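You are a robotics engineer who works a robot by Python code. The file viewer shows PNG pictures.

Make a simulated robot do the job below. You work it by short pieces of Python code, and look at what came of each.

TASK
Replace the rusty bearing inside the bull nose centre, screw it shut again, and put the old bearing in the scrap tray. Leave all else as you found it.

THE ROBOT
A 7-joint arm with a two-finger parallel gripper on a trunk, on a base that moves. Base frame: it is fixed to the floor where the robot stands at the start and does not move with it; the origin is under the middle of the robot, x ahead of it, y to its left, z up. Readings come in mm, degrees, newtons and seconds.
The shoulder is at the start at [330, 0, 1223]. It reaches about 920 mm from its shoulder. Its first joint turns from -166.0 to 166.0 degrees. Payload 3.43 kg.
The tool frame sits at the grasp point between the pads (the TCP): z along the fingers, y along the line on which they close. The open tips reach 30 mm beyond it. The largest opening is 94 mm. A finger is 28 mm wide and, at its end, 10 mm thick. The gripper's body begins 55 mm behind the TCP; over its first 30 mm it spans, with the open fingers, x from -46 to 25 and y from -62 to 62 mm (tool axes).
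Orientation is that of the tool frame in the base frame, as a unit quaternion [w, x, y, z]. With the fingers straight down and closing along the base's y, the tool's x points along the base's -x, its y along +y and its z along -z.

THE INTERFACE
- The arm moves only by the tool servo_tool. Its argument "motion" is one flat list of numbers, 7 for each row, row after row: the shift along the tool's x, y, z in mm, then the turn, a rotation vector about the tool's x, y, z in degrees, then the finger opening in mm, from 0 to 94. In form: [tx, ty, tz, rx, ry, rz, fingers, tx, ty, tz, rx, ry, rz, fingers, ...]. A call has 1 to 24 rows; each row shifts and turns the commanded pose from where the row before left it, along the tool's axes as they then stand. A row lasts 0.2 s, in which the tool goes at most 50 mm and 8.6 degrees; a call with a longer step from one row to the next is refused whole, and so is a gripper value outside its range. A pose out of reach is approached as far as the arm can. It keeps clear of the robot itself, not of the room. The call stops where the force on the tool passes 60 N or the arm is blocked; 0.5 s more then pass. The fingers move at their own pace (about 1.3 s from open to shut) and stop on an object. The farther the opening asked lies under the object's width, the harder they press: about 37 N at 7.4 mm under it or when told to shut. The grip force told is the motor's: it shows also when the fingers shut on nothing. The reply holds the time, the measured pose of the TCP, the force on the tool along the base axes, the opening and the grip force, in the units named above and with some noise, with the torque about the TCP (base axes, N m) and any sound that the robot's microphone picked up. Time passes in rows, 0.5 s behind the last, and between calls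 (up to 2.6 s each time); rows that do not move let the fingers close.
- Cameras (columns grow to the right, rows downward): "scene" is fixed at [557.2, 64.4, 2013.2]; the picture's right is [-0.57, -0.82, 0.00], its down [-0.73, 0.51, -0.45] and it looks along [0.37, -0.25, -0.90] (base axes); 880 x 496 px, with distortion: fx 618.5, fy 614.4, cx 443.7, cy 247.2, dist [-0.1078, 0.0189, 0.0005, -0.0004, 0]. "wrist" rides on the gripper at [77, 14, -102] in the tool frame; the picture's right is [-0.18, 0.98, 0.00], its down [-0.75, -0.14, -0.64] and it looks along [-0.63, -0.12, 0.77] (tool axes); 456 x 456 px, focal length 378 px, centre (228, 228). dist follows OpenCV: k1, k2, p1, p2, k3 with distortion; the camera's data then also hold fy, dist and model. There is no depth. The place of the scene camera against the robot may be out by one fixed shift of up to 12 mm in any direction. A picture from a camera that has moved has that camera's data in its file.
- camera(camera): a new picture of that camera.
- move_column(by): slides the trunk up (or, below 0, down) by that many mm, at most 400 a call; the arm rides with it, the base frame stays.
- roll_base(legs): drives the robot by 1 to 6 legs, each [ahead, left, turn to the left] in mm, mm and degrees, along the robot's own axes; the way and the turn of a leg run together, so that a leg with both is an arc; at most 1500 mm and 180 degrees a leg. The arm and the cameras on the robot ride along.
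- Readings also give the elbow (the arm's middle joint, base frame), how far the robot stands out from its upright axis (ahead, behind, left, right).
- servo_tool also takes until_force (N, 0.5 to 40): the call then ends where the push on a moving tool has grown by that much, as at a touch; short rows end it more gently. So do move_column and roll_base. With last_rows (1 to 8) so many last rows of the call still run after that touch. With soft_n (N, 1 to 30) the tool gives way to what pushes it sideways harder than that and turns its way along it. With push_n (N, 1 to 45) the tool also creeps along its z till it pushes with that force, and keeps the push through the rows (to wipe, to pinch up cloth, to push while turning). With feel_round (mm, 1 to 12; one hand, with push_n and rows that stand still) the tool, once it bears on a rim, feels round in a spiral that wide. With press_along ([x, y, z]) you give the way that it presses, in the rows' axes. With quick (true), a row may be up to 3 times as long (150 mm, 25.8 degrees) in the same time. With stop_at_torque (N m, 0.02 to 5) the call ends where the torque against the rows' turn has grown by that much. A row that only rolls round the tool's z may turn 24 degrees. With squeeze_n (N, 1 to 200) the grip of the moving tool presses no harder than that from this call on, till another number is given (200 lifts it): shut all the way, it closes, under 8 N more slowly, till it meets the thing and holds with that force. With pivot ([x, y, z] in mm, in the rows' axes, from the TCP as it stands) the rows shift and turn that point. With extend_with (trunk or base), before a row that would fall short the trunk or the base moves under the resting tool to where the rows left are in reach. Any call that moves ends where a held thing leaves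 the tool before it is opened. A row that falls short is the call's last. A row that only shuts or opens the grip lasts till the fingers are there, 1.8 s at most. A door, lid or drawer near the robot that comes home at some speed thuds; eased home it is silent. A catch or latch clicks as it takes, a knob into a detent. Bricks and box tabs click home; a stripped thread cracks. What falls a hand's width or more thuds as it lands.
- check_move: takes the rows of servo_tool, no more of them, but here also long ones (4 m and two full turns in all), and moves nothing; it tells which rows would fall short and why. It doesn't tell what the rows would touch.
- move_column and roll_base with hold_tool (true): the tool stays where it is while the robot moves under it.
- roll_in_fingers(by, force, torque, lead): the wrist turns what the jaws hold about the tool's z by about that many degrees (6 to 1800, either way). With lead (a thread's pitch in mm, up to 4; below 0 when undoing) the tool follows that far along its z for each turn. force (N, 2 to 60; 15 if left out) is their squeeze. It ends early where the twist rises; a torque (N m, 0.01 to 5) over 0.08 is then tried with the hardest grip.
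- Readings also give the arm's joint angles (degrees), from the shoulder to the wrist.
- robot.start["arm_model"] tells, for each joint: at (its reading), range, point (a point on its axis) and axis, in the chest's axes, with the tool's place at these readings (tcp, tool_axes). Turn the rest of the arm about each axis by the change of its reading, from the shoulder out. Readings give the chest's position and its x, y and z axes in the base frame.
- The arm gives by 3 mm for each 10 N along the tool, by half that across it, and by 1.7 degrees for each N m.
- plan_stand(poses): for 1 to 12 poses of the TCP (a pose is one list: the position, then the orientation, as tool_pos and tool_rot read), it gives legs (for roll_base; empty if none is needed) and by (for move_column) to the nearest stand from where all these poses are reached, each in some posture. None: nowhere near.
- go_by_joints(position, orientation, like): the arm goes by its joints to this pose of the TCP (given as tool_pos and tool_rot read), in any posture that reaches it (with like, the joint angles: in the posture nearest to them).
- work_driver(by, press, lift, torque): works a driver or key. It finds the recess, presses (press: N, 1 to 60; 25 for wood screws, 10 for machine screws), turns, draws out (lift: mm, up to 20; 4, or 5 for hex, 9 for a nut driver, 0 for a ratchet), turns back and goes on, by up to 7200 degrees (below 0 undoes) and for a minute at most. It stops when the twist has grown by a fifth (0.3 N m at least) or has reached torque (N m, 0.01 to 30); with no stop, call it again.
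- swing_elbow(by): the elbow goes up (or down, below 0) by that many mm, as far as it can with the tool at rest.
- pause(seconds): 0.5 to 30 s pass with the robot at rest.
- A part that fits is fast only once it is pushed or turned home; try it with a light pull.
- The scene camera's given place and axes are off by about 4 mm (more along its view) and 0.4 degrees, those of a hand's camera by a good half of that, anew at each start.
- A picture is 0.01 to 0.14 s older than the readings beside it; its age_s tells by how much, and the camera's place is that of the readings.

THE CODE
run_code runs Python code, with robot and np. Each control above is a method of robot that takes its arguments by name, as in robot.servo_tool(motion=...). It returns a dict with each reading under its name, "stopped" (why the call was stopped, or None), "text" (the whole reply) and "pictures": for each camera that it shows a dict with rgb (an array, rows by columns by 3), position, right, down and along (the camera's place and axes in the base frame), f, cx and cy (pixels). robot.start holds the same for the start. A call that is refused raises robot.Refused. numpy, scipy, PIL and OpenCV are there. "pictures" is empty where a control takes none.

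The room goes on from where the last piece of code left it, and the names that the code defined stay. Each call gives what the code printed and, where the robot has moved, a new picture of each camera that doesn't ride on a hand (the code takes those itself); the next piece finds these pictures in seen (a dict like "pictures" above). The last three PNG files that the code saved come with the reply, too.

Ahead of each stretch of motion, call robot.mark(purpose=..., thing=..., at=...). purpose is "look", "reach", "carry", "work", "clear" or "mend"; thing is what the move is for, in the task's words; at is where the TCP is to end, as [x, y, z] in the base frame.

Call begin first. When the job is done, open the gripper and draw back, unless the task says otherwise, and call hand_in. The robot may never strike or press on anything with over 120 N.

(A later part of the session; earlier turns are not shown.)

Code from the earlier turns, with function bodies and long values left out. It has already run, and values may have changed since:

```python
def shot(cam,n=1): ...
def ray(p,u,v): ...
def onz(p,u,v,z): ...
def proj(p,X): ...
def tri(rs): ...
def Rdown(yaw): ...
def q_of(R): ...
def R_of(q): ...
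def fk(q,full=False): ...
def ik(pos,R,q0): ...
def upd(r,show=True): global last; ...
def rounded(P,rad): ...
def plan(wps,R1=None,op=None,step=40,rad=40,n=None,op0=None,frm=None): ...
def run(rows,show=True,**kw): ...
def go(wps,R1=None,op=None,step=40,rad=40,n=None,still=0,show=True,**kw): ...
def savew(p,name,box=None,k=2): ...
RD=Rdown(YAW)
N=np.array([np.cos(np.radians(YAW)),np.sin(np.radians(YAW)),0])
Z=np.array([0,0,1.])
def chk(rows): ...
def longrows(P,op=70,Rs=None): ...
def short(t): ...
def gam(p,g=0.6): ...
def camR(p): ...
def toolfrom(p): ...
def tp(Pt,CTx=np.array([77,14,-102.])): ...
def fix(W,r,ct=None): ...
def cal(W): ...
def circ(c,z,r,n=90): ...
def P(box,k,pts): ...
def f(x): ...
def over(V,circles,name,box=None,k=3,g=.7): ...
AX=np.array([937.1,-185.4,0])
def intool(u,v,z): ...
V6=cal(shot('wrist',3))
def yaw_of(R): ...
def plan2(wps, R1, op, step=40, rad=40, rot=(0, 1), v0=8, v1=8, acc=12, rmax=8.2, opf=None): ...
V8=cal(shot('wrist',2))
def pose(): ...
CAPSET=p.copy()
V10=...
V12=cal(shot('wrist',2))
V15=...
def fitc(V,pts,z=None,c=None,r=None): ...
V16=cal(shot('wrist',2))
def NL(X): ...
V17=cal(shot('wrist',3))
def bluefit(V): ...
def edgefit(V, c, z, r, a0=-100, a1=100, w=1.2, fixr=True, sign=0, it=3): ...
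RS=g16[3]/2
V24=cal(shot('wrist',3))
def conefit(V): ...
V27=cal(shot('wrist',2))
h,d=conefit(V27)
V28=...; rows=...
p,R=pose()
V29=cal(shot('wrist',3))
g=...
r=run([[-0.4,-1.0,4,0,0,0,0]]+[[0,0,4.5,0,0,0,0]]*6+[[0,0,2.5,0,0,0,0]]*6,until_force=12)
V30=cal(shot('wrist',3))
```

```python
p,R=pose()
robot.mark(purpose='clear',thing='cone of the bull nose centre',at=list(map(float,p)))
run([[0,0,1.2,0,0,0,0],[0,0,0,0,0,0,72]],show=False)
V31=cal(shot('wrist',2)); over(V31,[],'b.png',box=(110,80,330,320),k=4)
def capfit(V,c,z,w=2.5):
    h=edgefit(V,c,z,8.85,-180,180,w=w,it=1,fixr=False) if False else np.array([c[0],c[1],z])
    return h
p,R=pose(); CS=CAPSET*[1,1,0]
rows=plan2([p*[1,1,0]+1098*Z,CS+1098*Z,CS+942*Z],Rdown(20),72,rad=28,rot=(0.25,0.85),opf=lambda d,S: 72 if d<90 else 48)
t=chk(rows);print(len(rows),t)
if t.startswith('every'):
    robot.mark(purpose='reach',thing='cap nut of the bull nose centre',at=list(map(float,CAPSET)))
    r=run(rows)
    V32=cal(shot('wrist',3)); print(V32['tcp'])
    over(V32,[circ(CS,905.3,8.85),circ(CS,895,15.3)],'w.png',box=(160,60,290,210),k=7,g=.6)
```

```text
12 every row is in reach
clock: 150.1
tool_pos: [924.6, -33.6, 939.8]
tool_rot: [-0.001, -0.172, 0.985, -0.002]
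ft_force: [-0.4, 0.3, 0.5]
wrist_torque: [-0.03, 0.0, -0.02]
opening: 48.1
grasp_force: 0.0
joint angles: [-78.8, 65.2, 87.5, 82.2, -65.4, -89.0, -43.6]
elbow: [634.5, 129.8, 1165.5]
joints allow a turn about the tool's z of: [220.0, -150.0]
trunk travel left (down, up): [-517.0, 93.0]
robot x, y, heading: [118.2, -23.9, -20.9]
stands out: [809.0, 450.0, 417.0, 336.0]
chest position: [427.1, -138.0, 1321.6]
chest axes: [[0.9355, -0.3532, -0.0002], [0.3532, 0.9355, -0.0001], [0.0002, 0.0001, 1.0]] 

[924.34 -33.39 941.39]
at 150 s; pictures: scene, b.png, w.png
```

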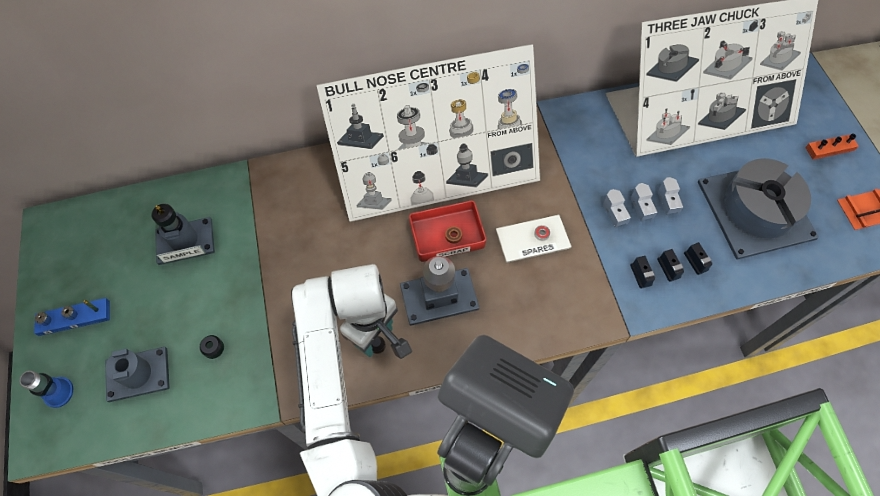

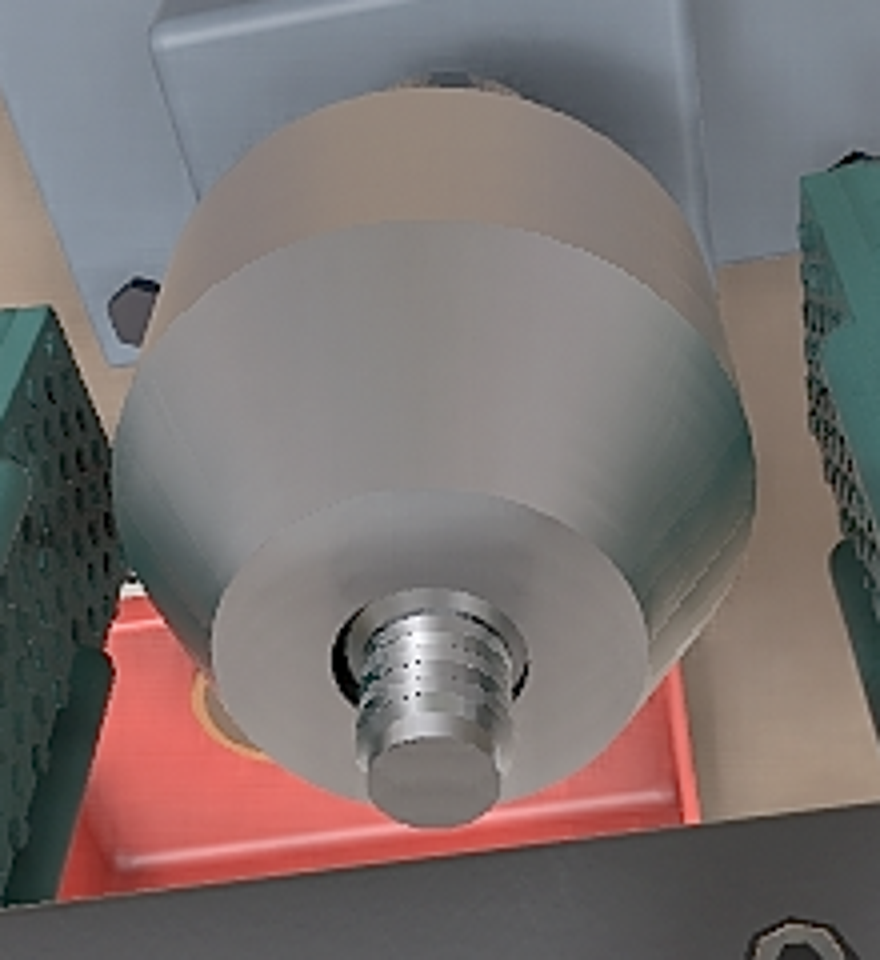

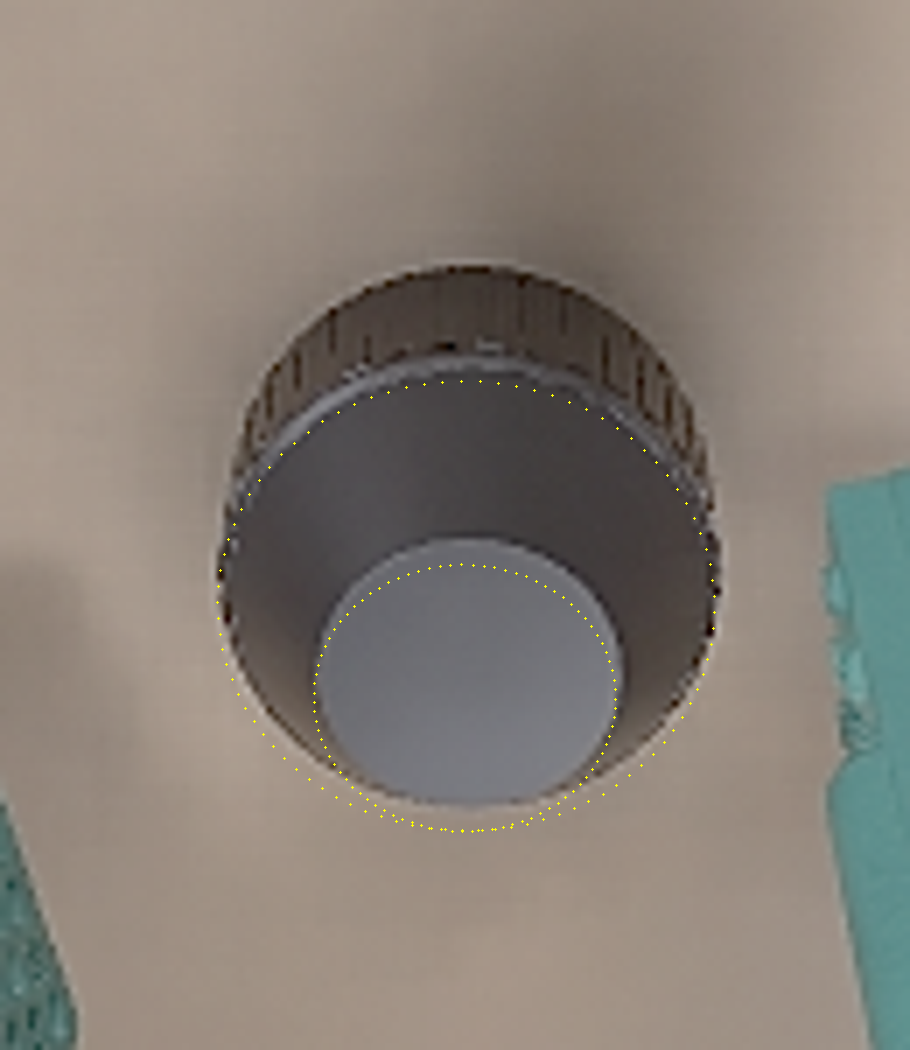

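```python
def capfit(V,u,v):
    # start from the top face's centre in the picture
    z=V['tcp'][2]-7 if v>180 else 905.5
    c=onz(V,u,v,z); h=edgefit(V,c,z,8.85,-180,180,w=1.0,fixr=False,it=2); h=edgefit(V,h,h[2],8.85,-180,180,w=.6)
    return h,V['R'].inv().apply(h[:3]-V['tcp'])
print(capfit(V6,140+560/7,50+1072/7),capfit(V8,140+478/6,90+677/6))
h,d=capfit(V32,160+471/7,60+670/7); print(h,d)
p,R=pose(); R20=Rdown(20)
t_=p+(h[:3]-V32['tcp'])+8.5*Z
r=run(plan2([t_+12*Z,t_],R20,40,step=14,v0=8,v1=3,acc=5,rad=8),show=False); print(r['tool_pos'],r['ft_force'])
V33=cal(shot('wrist',3)); h,d=capfit(V33,220,201); print(h,d)
over(V33,[circ(h,h[2],8.85)],'w.png',box=(140,90,300,250),k=6,g=.6)
```

```text
(array([ 934.9 , -185.86, 1065.52,   17.7 ,    0.06]), array([0.21, 0.16, 7.65])) (array([922.03, -31.39, 903.44,  17.7 ,   0.07]), array([0.02, 0.09, 7.99]))
[920.87 -31.43 905.07  17.7    0.06] [ 2.38  3.19 36.32]
[920.9, -31.1, 913.1] [-0.2, 0.5, -0.2]
[920.79 -31.28 903.95  17.7    0.07] [-0.28 -0.03  9.63]
at 151 s; pictures: scene, w.png
```

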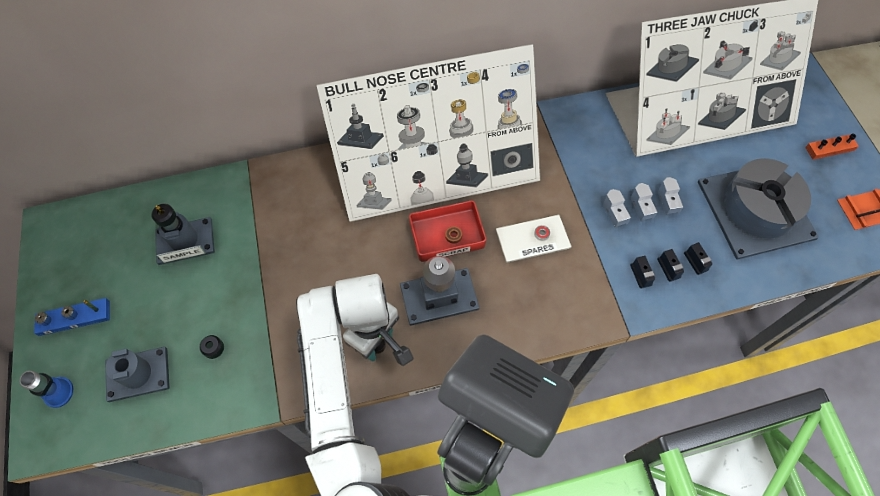

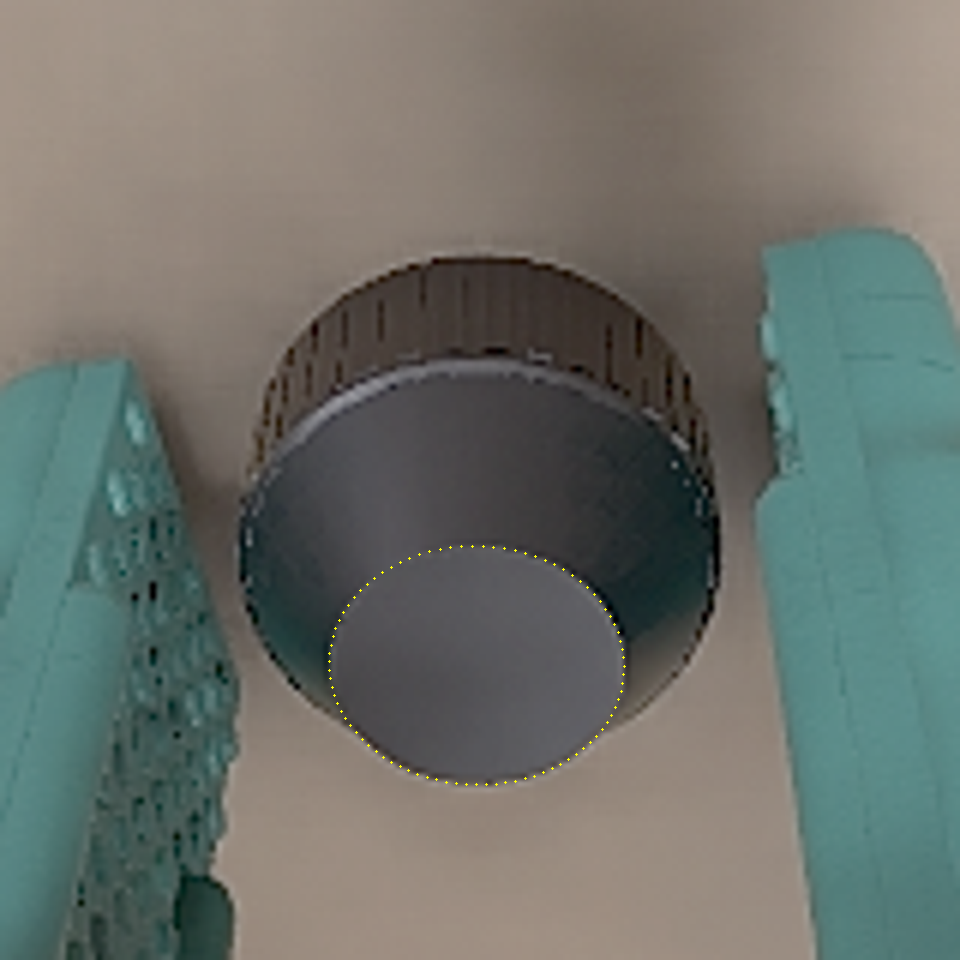

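```python
r=run([[0,0,0,0,0,0,0]],squeeze_n=20,show=False); print(r['opening'],r['grasp_force'],r['ft_force'])
p,R=pose(); RS110=Rdown(110)
AXD=np.array([936.6,-185.8,0])
rows=plan2([p*[1,1,0]+1108*Z,AXD+1108*Z,AXD+1084*Z],RS110,0,rad=40,v0=6,v1=4,acc=8,rot=(0.15,0.93))
t=chk(rows);print(len(rows),t)
if t.startswith('every') and 27<r['opening']<32:
    robot.mark(purpose='carry',thing='cap nut of the bull nose centre',at=list(map(float,AXD+1069*Z)))
    r=run(rows)
    V34=cal(shot('wrist',3)); print(V34['tcp'])
    def conetop(V,c=(937,-186)):
        g=edgefit(V,c,1008.8,28.5,-90,90,w=2.5,fixr=False,it=2); 
        g2=edgefit(V,g,1028.4,17,-85,85,w=1,fixr=False,it=2)
        g3=edgefit(V,g2,1028.4,17,-85,85,w=.7)
        return g,g2,g3
    for V in (V10,V6,V34):
        print(V['tcp'],*conetop(V),sep='\n  ')
    print(capfit(V34,219.5,201))
    g=conetop(V34)
    over(V34,[circ(x,x[2],x[3]/2) for x in g[:2]],'w.png',box=(140,40,300,240),k=6,g=.7)
```

```text
29.9 18.2 [-1.4, -1.1, 0.9]
17 every row is in reach
clock: 156.2
tool_pos: [936.9, -188.1, 1082.2]
tool_rot: [-0.002, 0.82, -0.572, 0.002]
ft_force: [-0.1, -0.4, -0.8]
wrist_torque: [0.01, 0.03, 0.05]
opening: 29.9
grasp_force: 17.9
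joint angles: [-60.9, 78.4, 81.8, 88.3, -77.7, -97.4, -156.6]
elbow: [730.7, 69.0, 1251.7]
joints allow a turn about the tool's z of: [110.0, -20.0]
trunk travel left (down, up): [-517.0, 93.0]
robot x, y, heading: [118.2, -23.9, -20.9]
stands out: [896.0, 450.0, 377.0, 336.0]
chest position: [427.0, -137.9, 1322.5]
chest axes: [[0.9355, -0.3533, -0.0003], [0.3533, 0.9355, -0.0001], [0.0003, 0.0, 1.0]] 

[ 934.53 -188.1  1084.9 ]
[ 936.9  -185.83 1064.56]
  [ 937.12 -185.6  1008.8    57.07    0.08]
  [ 937.26 -185.68 1028.4    34.57    0.04]
  [ 936.26 -185.02 1030.37   34.      0.05]
[ 935.03 -185.7  1073.18]
  [ 936.06 -186.41 1008.8    57.03    0.09]
  [ 936.62 -187.15 1028.4    32.8     0.23]
  [ 936.05 -184.74 1024.12   34.      0.26]
[ 934.53 -188.1  1084.9 ]
  [ 936.12 -186.23 1008.8    57.53    0.12]
  [ 936.16 -186.18 1028.4    34.67    0.09]
  [ 936.32 -187.74 1031.43   34.      0.09]
(array([ 934.41, -188.12, 1075.  ,   17.7 ,    0.07]), array([-0.05,  0.19,  9.89]))
at 156 s; pictures: scene, w.png
```

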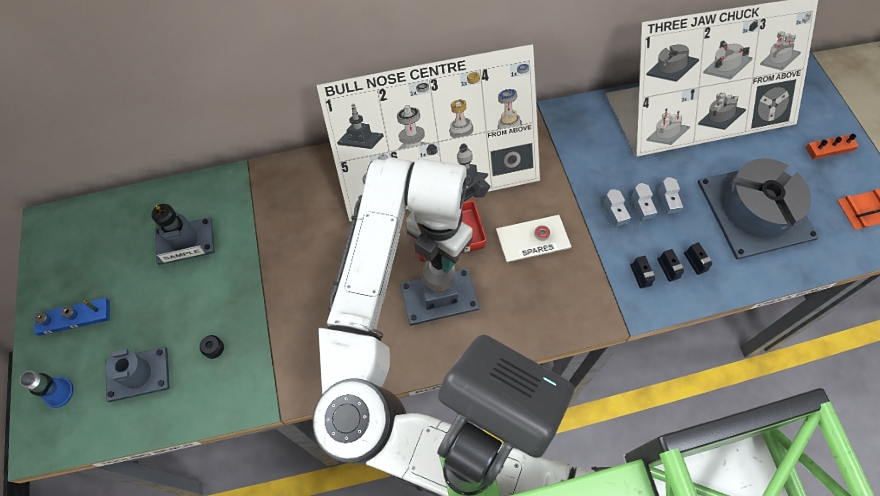

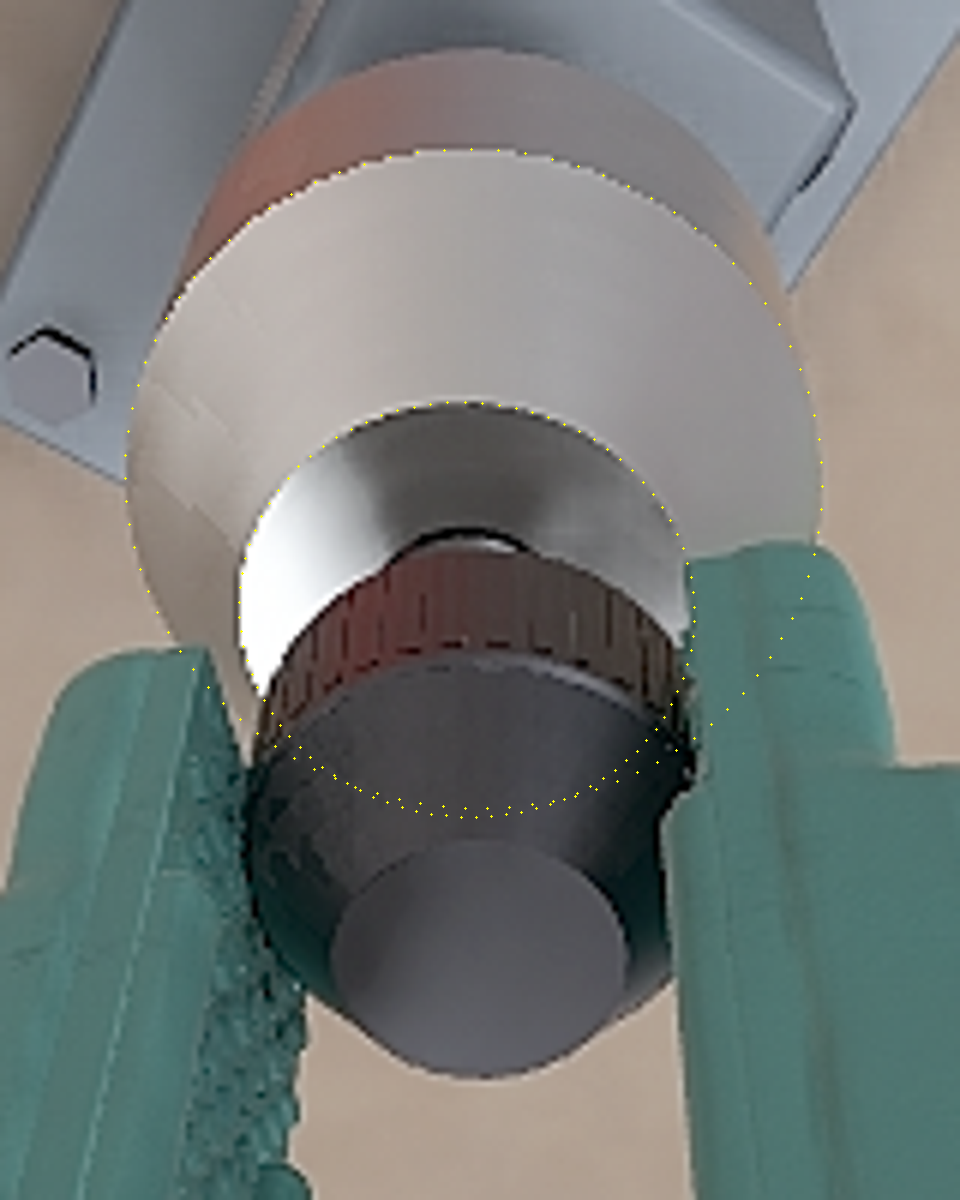

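```python
p,R=pose()
rows=plan([p+np.array([1.9,1.5,-3])],RS110,0,n=1)+[[0,0,2.5,0,0,0,0]]*8
r=run(rows,until_force=5)
V35=cal(shot('wrist',3)); print(V35['tcp'],*conetop(V35),capfit(V35,219.5,201),sep='\n')
g=conetop(V35)
over(V35,[circ(x,x[2],x[3]/2) for x in g[:2]],'w.png',box=(140,50,300,230),k=7,g=.7)
```

```text
clock: 158.2
tool_pos: [938.1, -184.8, 1071.0]
tool_rot: [0.003, 0.82, -0.572, -0.002]
ft_force: [-0.9, -0.5, -1.3]
wrist_torque: [-0.04, -0.01, -0.01]
opening: 29.9
grasp_force: 17.9
joint angles: [-60.9, 77.1, 82.2, 87.1, -77.0, -97.1, -155.4]
elbow: [726.4, 65.1, 1244.7]
joints allow a turn about the tool's z of: [160.0, -20.0]
trunk travel left (down, up): [-518.0, 92.0]
robot x, y, heading: [118.2, -23.9, -20.9]
stands out: [897.0, 450.0, 375.0, 336.0]
chest position: [426.9, -137.8, 1322.4]
chest axes: [[0.9356, -0.3532, -0.0002], [0.3532, 0.9356, -0.0001], [0.0002, 0.0, 1.0]]
stopped in row 8: the force on the tool changed by as much as was asked; the commanded pose now lies on the row's line, as far along as the tool got 

[ 936.1  -187.16 1071.87]
[ 935.96 -187.56 1008.8    57.35    0.12]
[ 935.95 -187.48 1028.4    34.4     0.06]
[ 936.09 -187.88 1028.84   34.      0.11]
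(array([ 935.81, -187.42, 1061.84,   17.7 ,    0.07]), array([ 0.14,  0.3 , 10.02]))
at 158 s; pictures: scene, w.png
```

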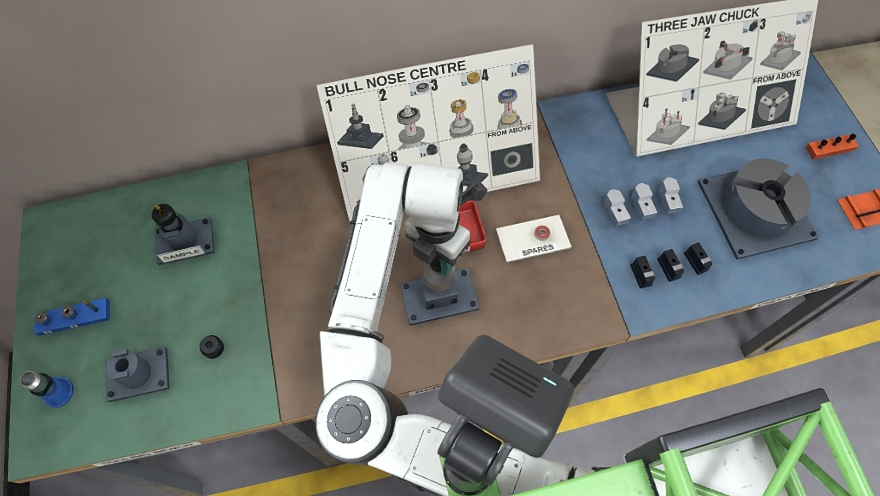

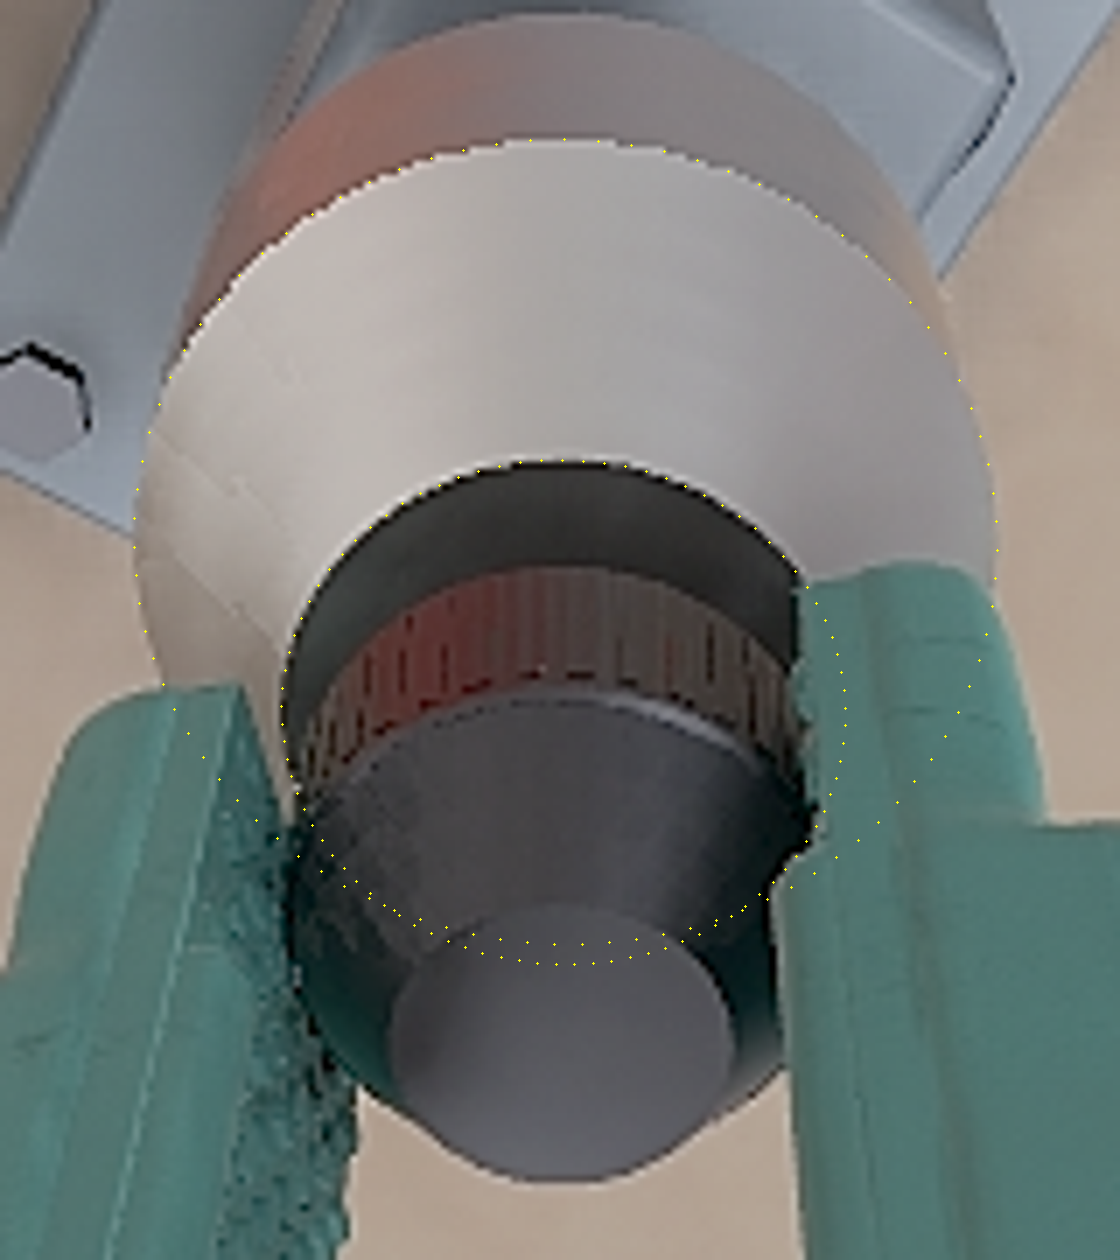

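```python
robot.mark(purpose='work',thing='cap nut of the bull nose centre',at=list(map(float,AXD+1063*Z)))
p,R=pose()
r=run(plan([p-1.8*Z],RS110,0,n=1),show=False); print(r['ft_force'],r['tool_pos'])
r=upd(robot.roll_in_fingers(by=450,force=20,lead=1.5))
V36=cal(shot('wrist',3)); print(V36['tcp'],*conetop(V36),capfit(V36,219.5,199),sep='\n')
g=conetop(V36)
over(V36,[circ(x,x[2],x[3]/2) for x in g[:2]],'w.png',box=(140,50,300,230),k=7,g=.7)
```

```text
[-2.6, -1.9, 3.7] [938.1, -184.9, 1071.0]
clock: 184.9
tool_pos: [937.3, -184.7, 1067.3]
tool_rot: [0.005, -0.174, 0.985, 0.001]
ft_force: [-0.1, 0.4, -0.2]
mean force: [0.26, 0.84, 0.61]
wrist_torque: [-0.04, 0.01, -0.03]
opening: 45.5
grasp_force: 0.1
joint angles: [-57.2, 61.1, 62.3, 89.3, -57.5, -113.3, -58.5]
elbow: [715.3, 34.0, 1159.1]
trunk travel left (down, up): [-517.0, 93.0]
robot x, y, heading: [118.2, -23.9, -20.9]
stands out: [892.0, 450.0, 342.0, 336.0]
chest position: [427.0, -137.4, 1323.5]
chest axes: [[0.9355, -0.3533, -0.0002], [0.3533, 0.9355, -0.0001], [0.0002, 0.0, 1.0]]
fingers rolled: 450.0
strokes: 6 

[ 938.01 -185.04 1067.51]
[ 938.08 -185.76 1008.8    57.71    0.33]
[ 937.96 -185.94 1028.4    34.55    0.06]
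[ 936.69 -186.08 1030.59   34.      0.06]
(array([ 937.96, -185.23, 1058.21,   17.7 ,    0.06]), array([ 0.18, -0.13,  9.3 ]))
at 185 s; pictures: scene, w.png
```

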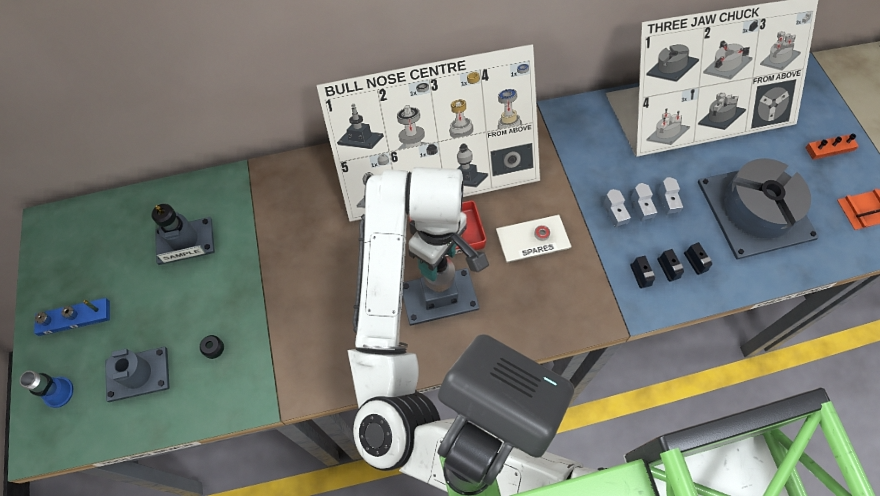

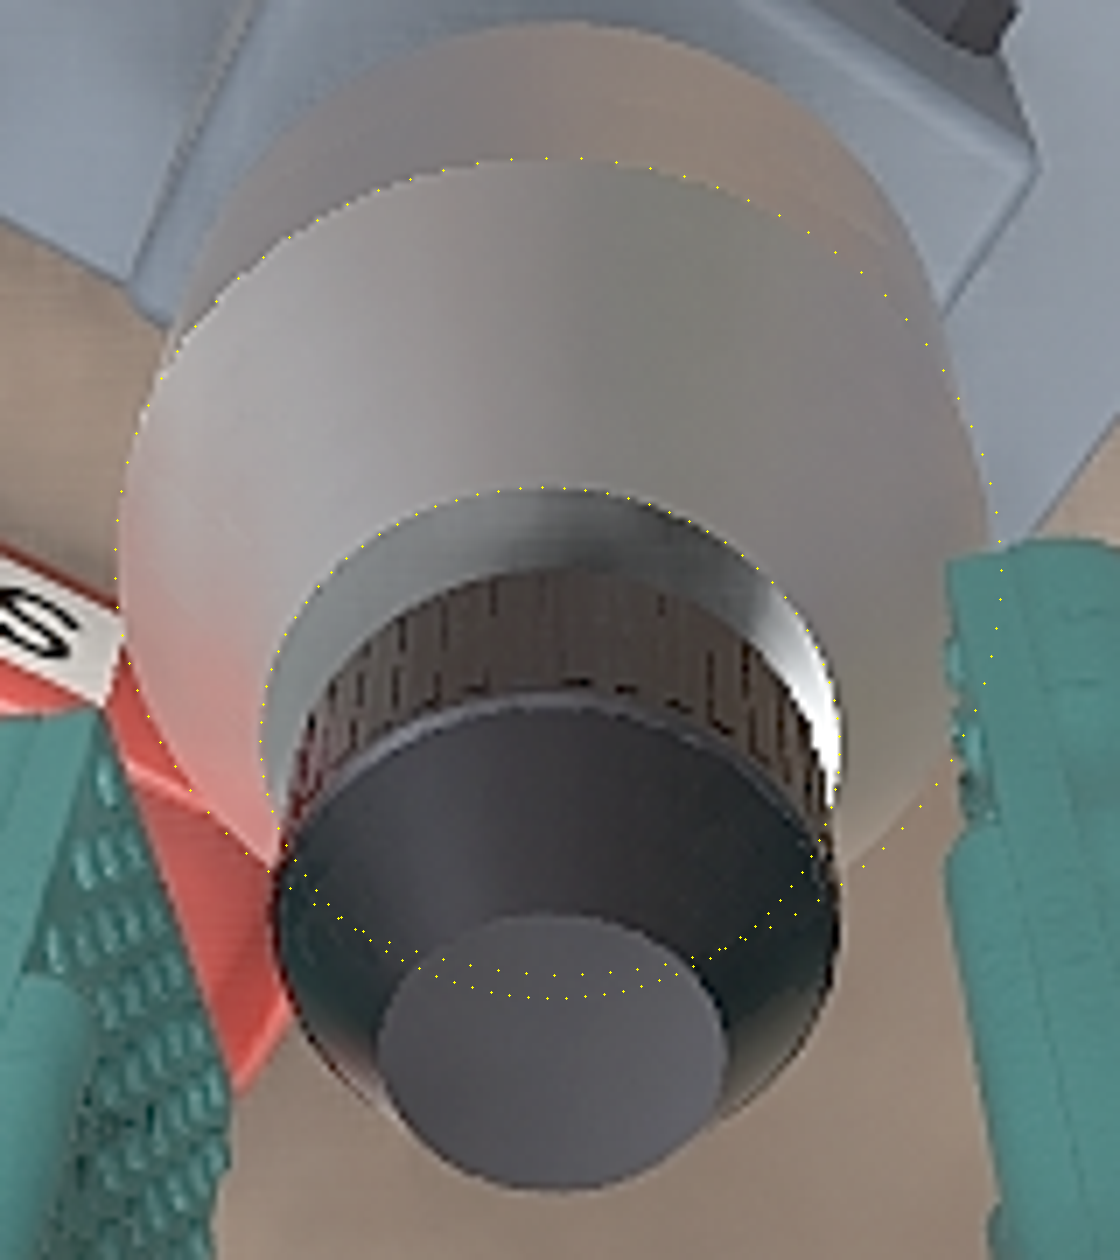

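```python
r=upd(robot.roll_in_fingers(by=1800,force=20,torque=1.0,lead=1.5))
V37=cal(shot('wrist',3)); print(V37['tcp'],*conetop(V37),capfit(V37,219.5,199),sep='\n')
g=conetop(V37)
over(V37,[circ(x,x[2],x[3]/2) for x in g[:2]],'w.png',box=(140,50,300,230),k=7,g=.7)
```

```text
clock: 232.5
tool_pos: [938.7, -186.3, 1062.1]
tool_rot: [0.005, 0.819, 0.574, -0.005]
ft_force: [0.4, 0.2, -0.1]
mean force: [-0.58, 0.33, 0.44]
wrist_torque: [0.01, 0.01, -0.01]
opening: 46.3
grasp_force: 0.0
joint angles: [-58.7, 64.2, 67.4, 88.2, -62.5, -109.0, 69.7]
elbow: [715.9, 43.4, 1174.2]
trunk travel left (down, up): [-518.0, 92.0]
robot x, y, heading: [118.2, -23.9, -20.9]
stands out: [895.0, 450.0, 353.0, 336.0]
chest position: [427.1, -137.3, 1323.5]
chest axes: [[0.9355, -0.3532, -0.0002], [0.3532, 0.9355, -0.0001], [0.0002, 0.0, 1.0]]
fingers rolled: 994.0
strokes: 8
stopped: it turns too hard, or the strokes slip, at about 0.57 N m 

[ 937.21 -189.08 1062.06]
[ 937.44 -188.59 1008.8    56.93    0.13]
[ 937.54 -188.55 1028.4    34.15    0.04]
[ 937.77 -188.18 1029.15   34.      0.05]
(array([ 937.32, -188.14, 1053.37,   17.7 ,    0.07]), array([ 1.05, -0.24,  8.67]))
at 233 s; pictures: scene, w.png
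```

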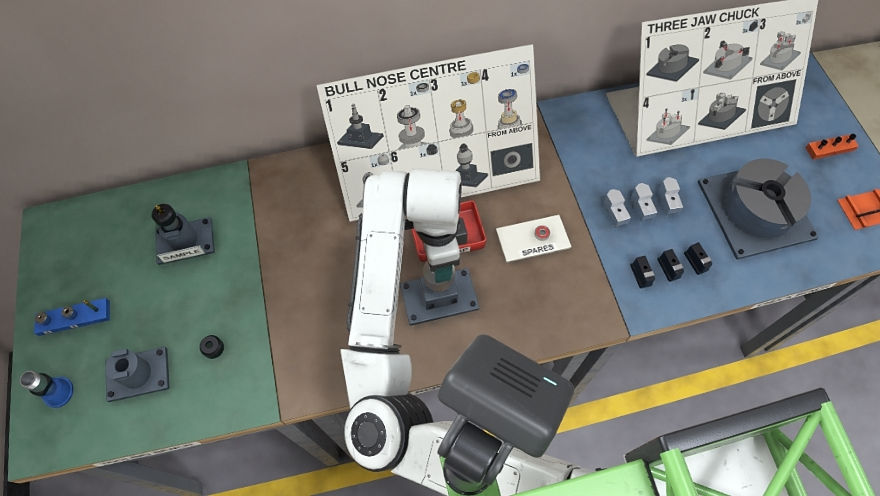

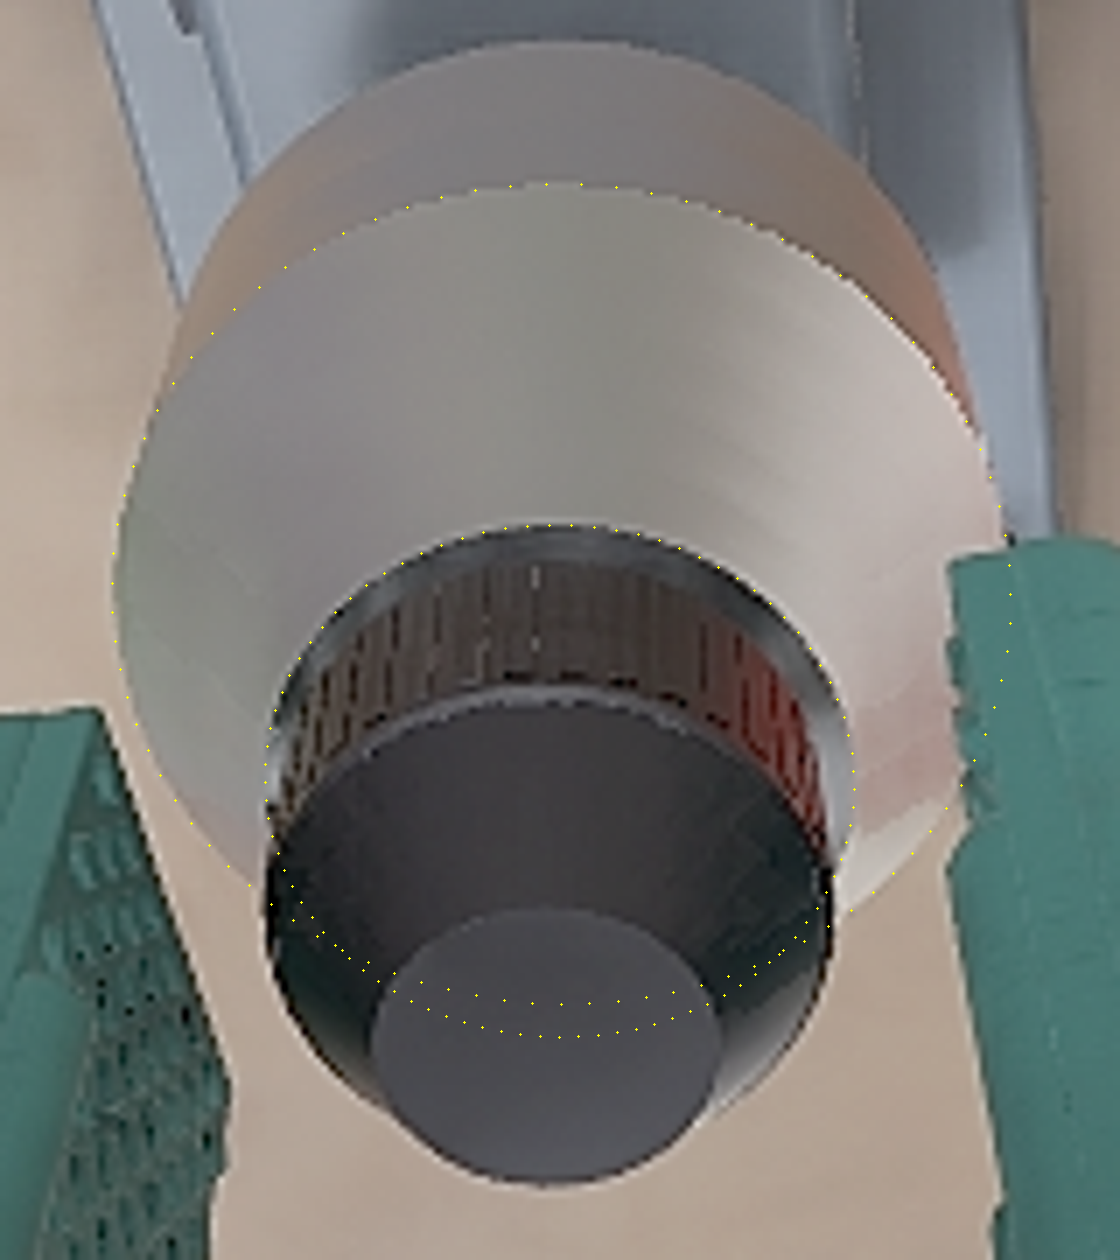

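```python
p,R=pose()
END=AX-75*N+1140*Z
rows=plan2([p*[1,1,0]+1120*Z,END],Rdown(-60),80,rad=25,rot=(0.1,1))
t=chk(rows);print(len(rows),t)
if t.startswith('every'):
    robot.mark(purpose='clear',thing='bull nose centre',at=list(map(float,END)))
    r=run(rows)
    V38=cal(shot('wrist',3)); savew(gam(V38,.8),'w.png',k=3)
    S4=shot('scene',4); savew(S4,'b.png',box=(385,190,585,335),k=6)
```

```text
8 every row is in reach
clock: 234.5
tool_pos: [866.3, -154.8, 1139.8]
tool_rot: [0.003, 0.501, 0.865, 0.0]
ft_force: [0.4, -0.2, -0.3]
wrist_torque: [-0.01, 0.04, -0.04]
opening: 80.0
grasp_force: 0.1
joint angles: [-70.2, 80.7, 78.2, 104.2, -83.6, -103.4, 7.1]
elbow: [692.1, 117.0, 1270.7]
joints allow a turn about the tool's z of: [40.0, -180.0]
trunk travel left (down, up): [-518.0, 92.0]
robot x, y, heading: [118.2, -23.9, -20.9]
stands out: [830.0, 450.0, 411.0, 336.0]
chest position: [427.0, -137.3, 1323.9]
chest axes: [[0.9355, -0.3533, -0.0002], [0.3533, 0.9355, -0.0001], [0.0002, 0.0001, 1.0]]
at 235 s; pictures: scene, w.png, b.png
```

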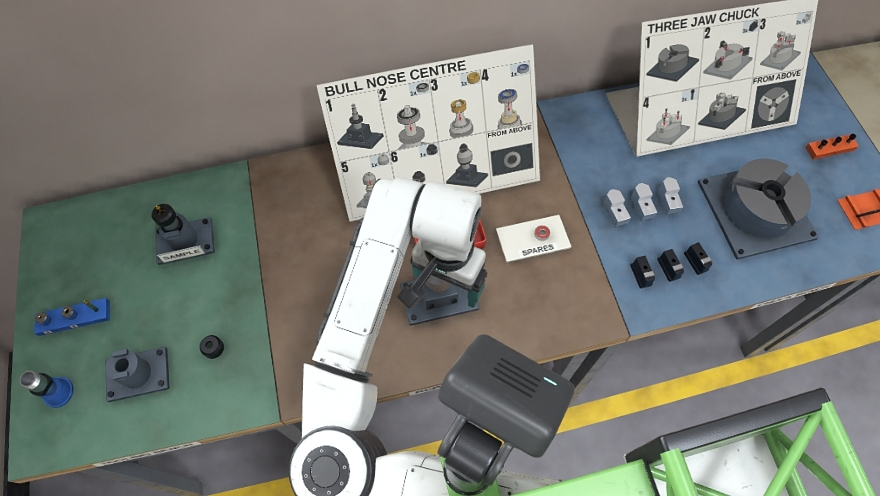

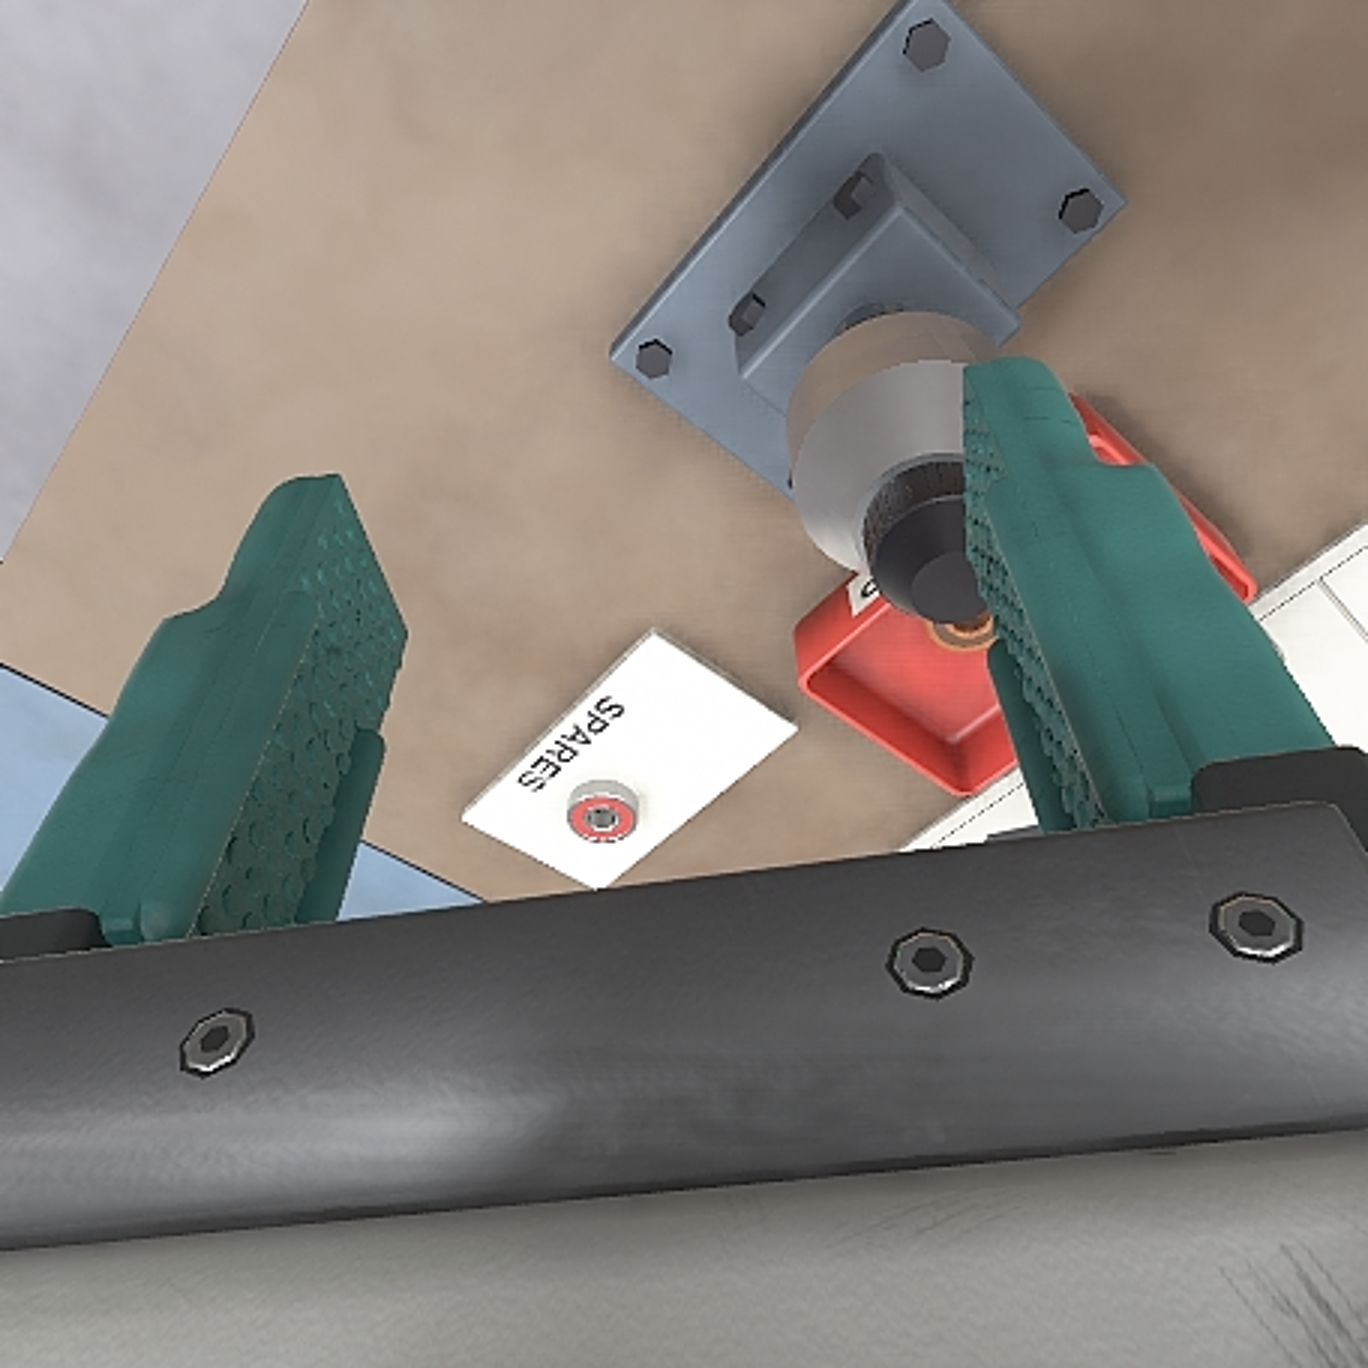

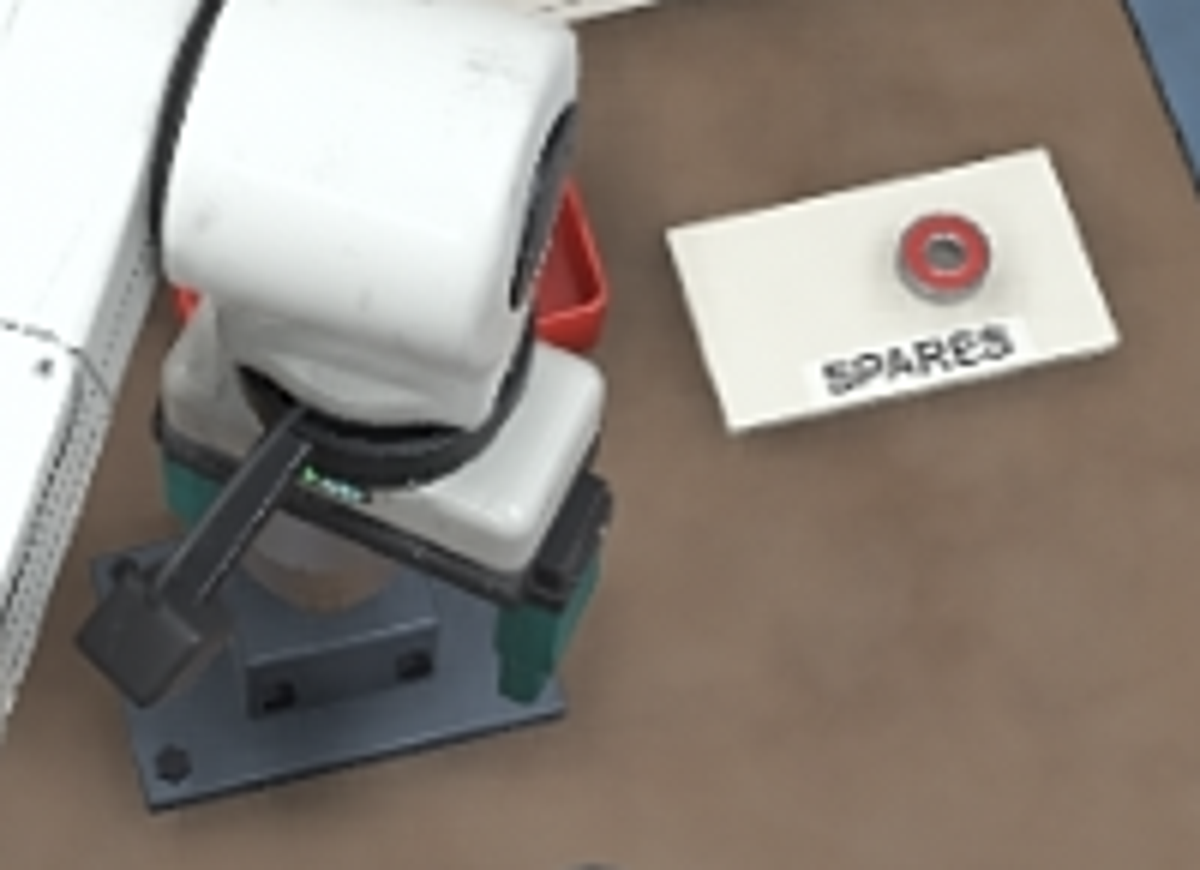

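Request:
hand_in()

```text
Handed in.
```

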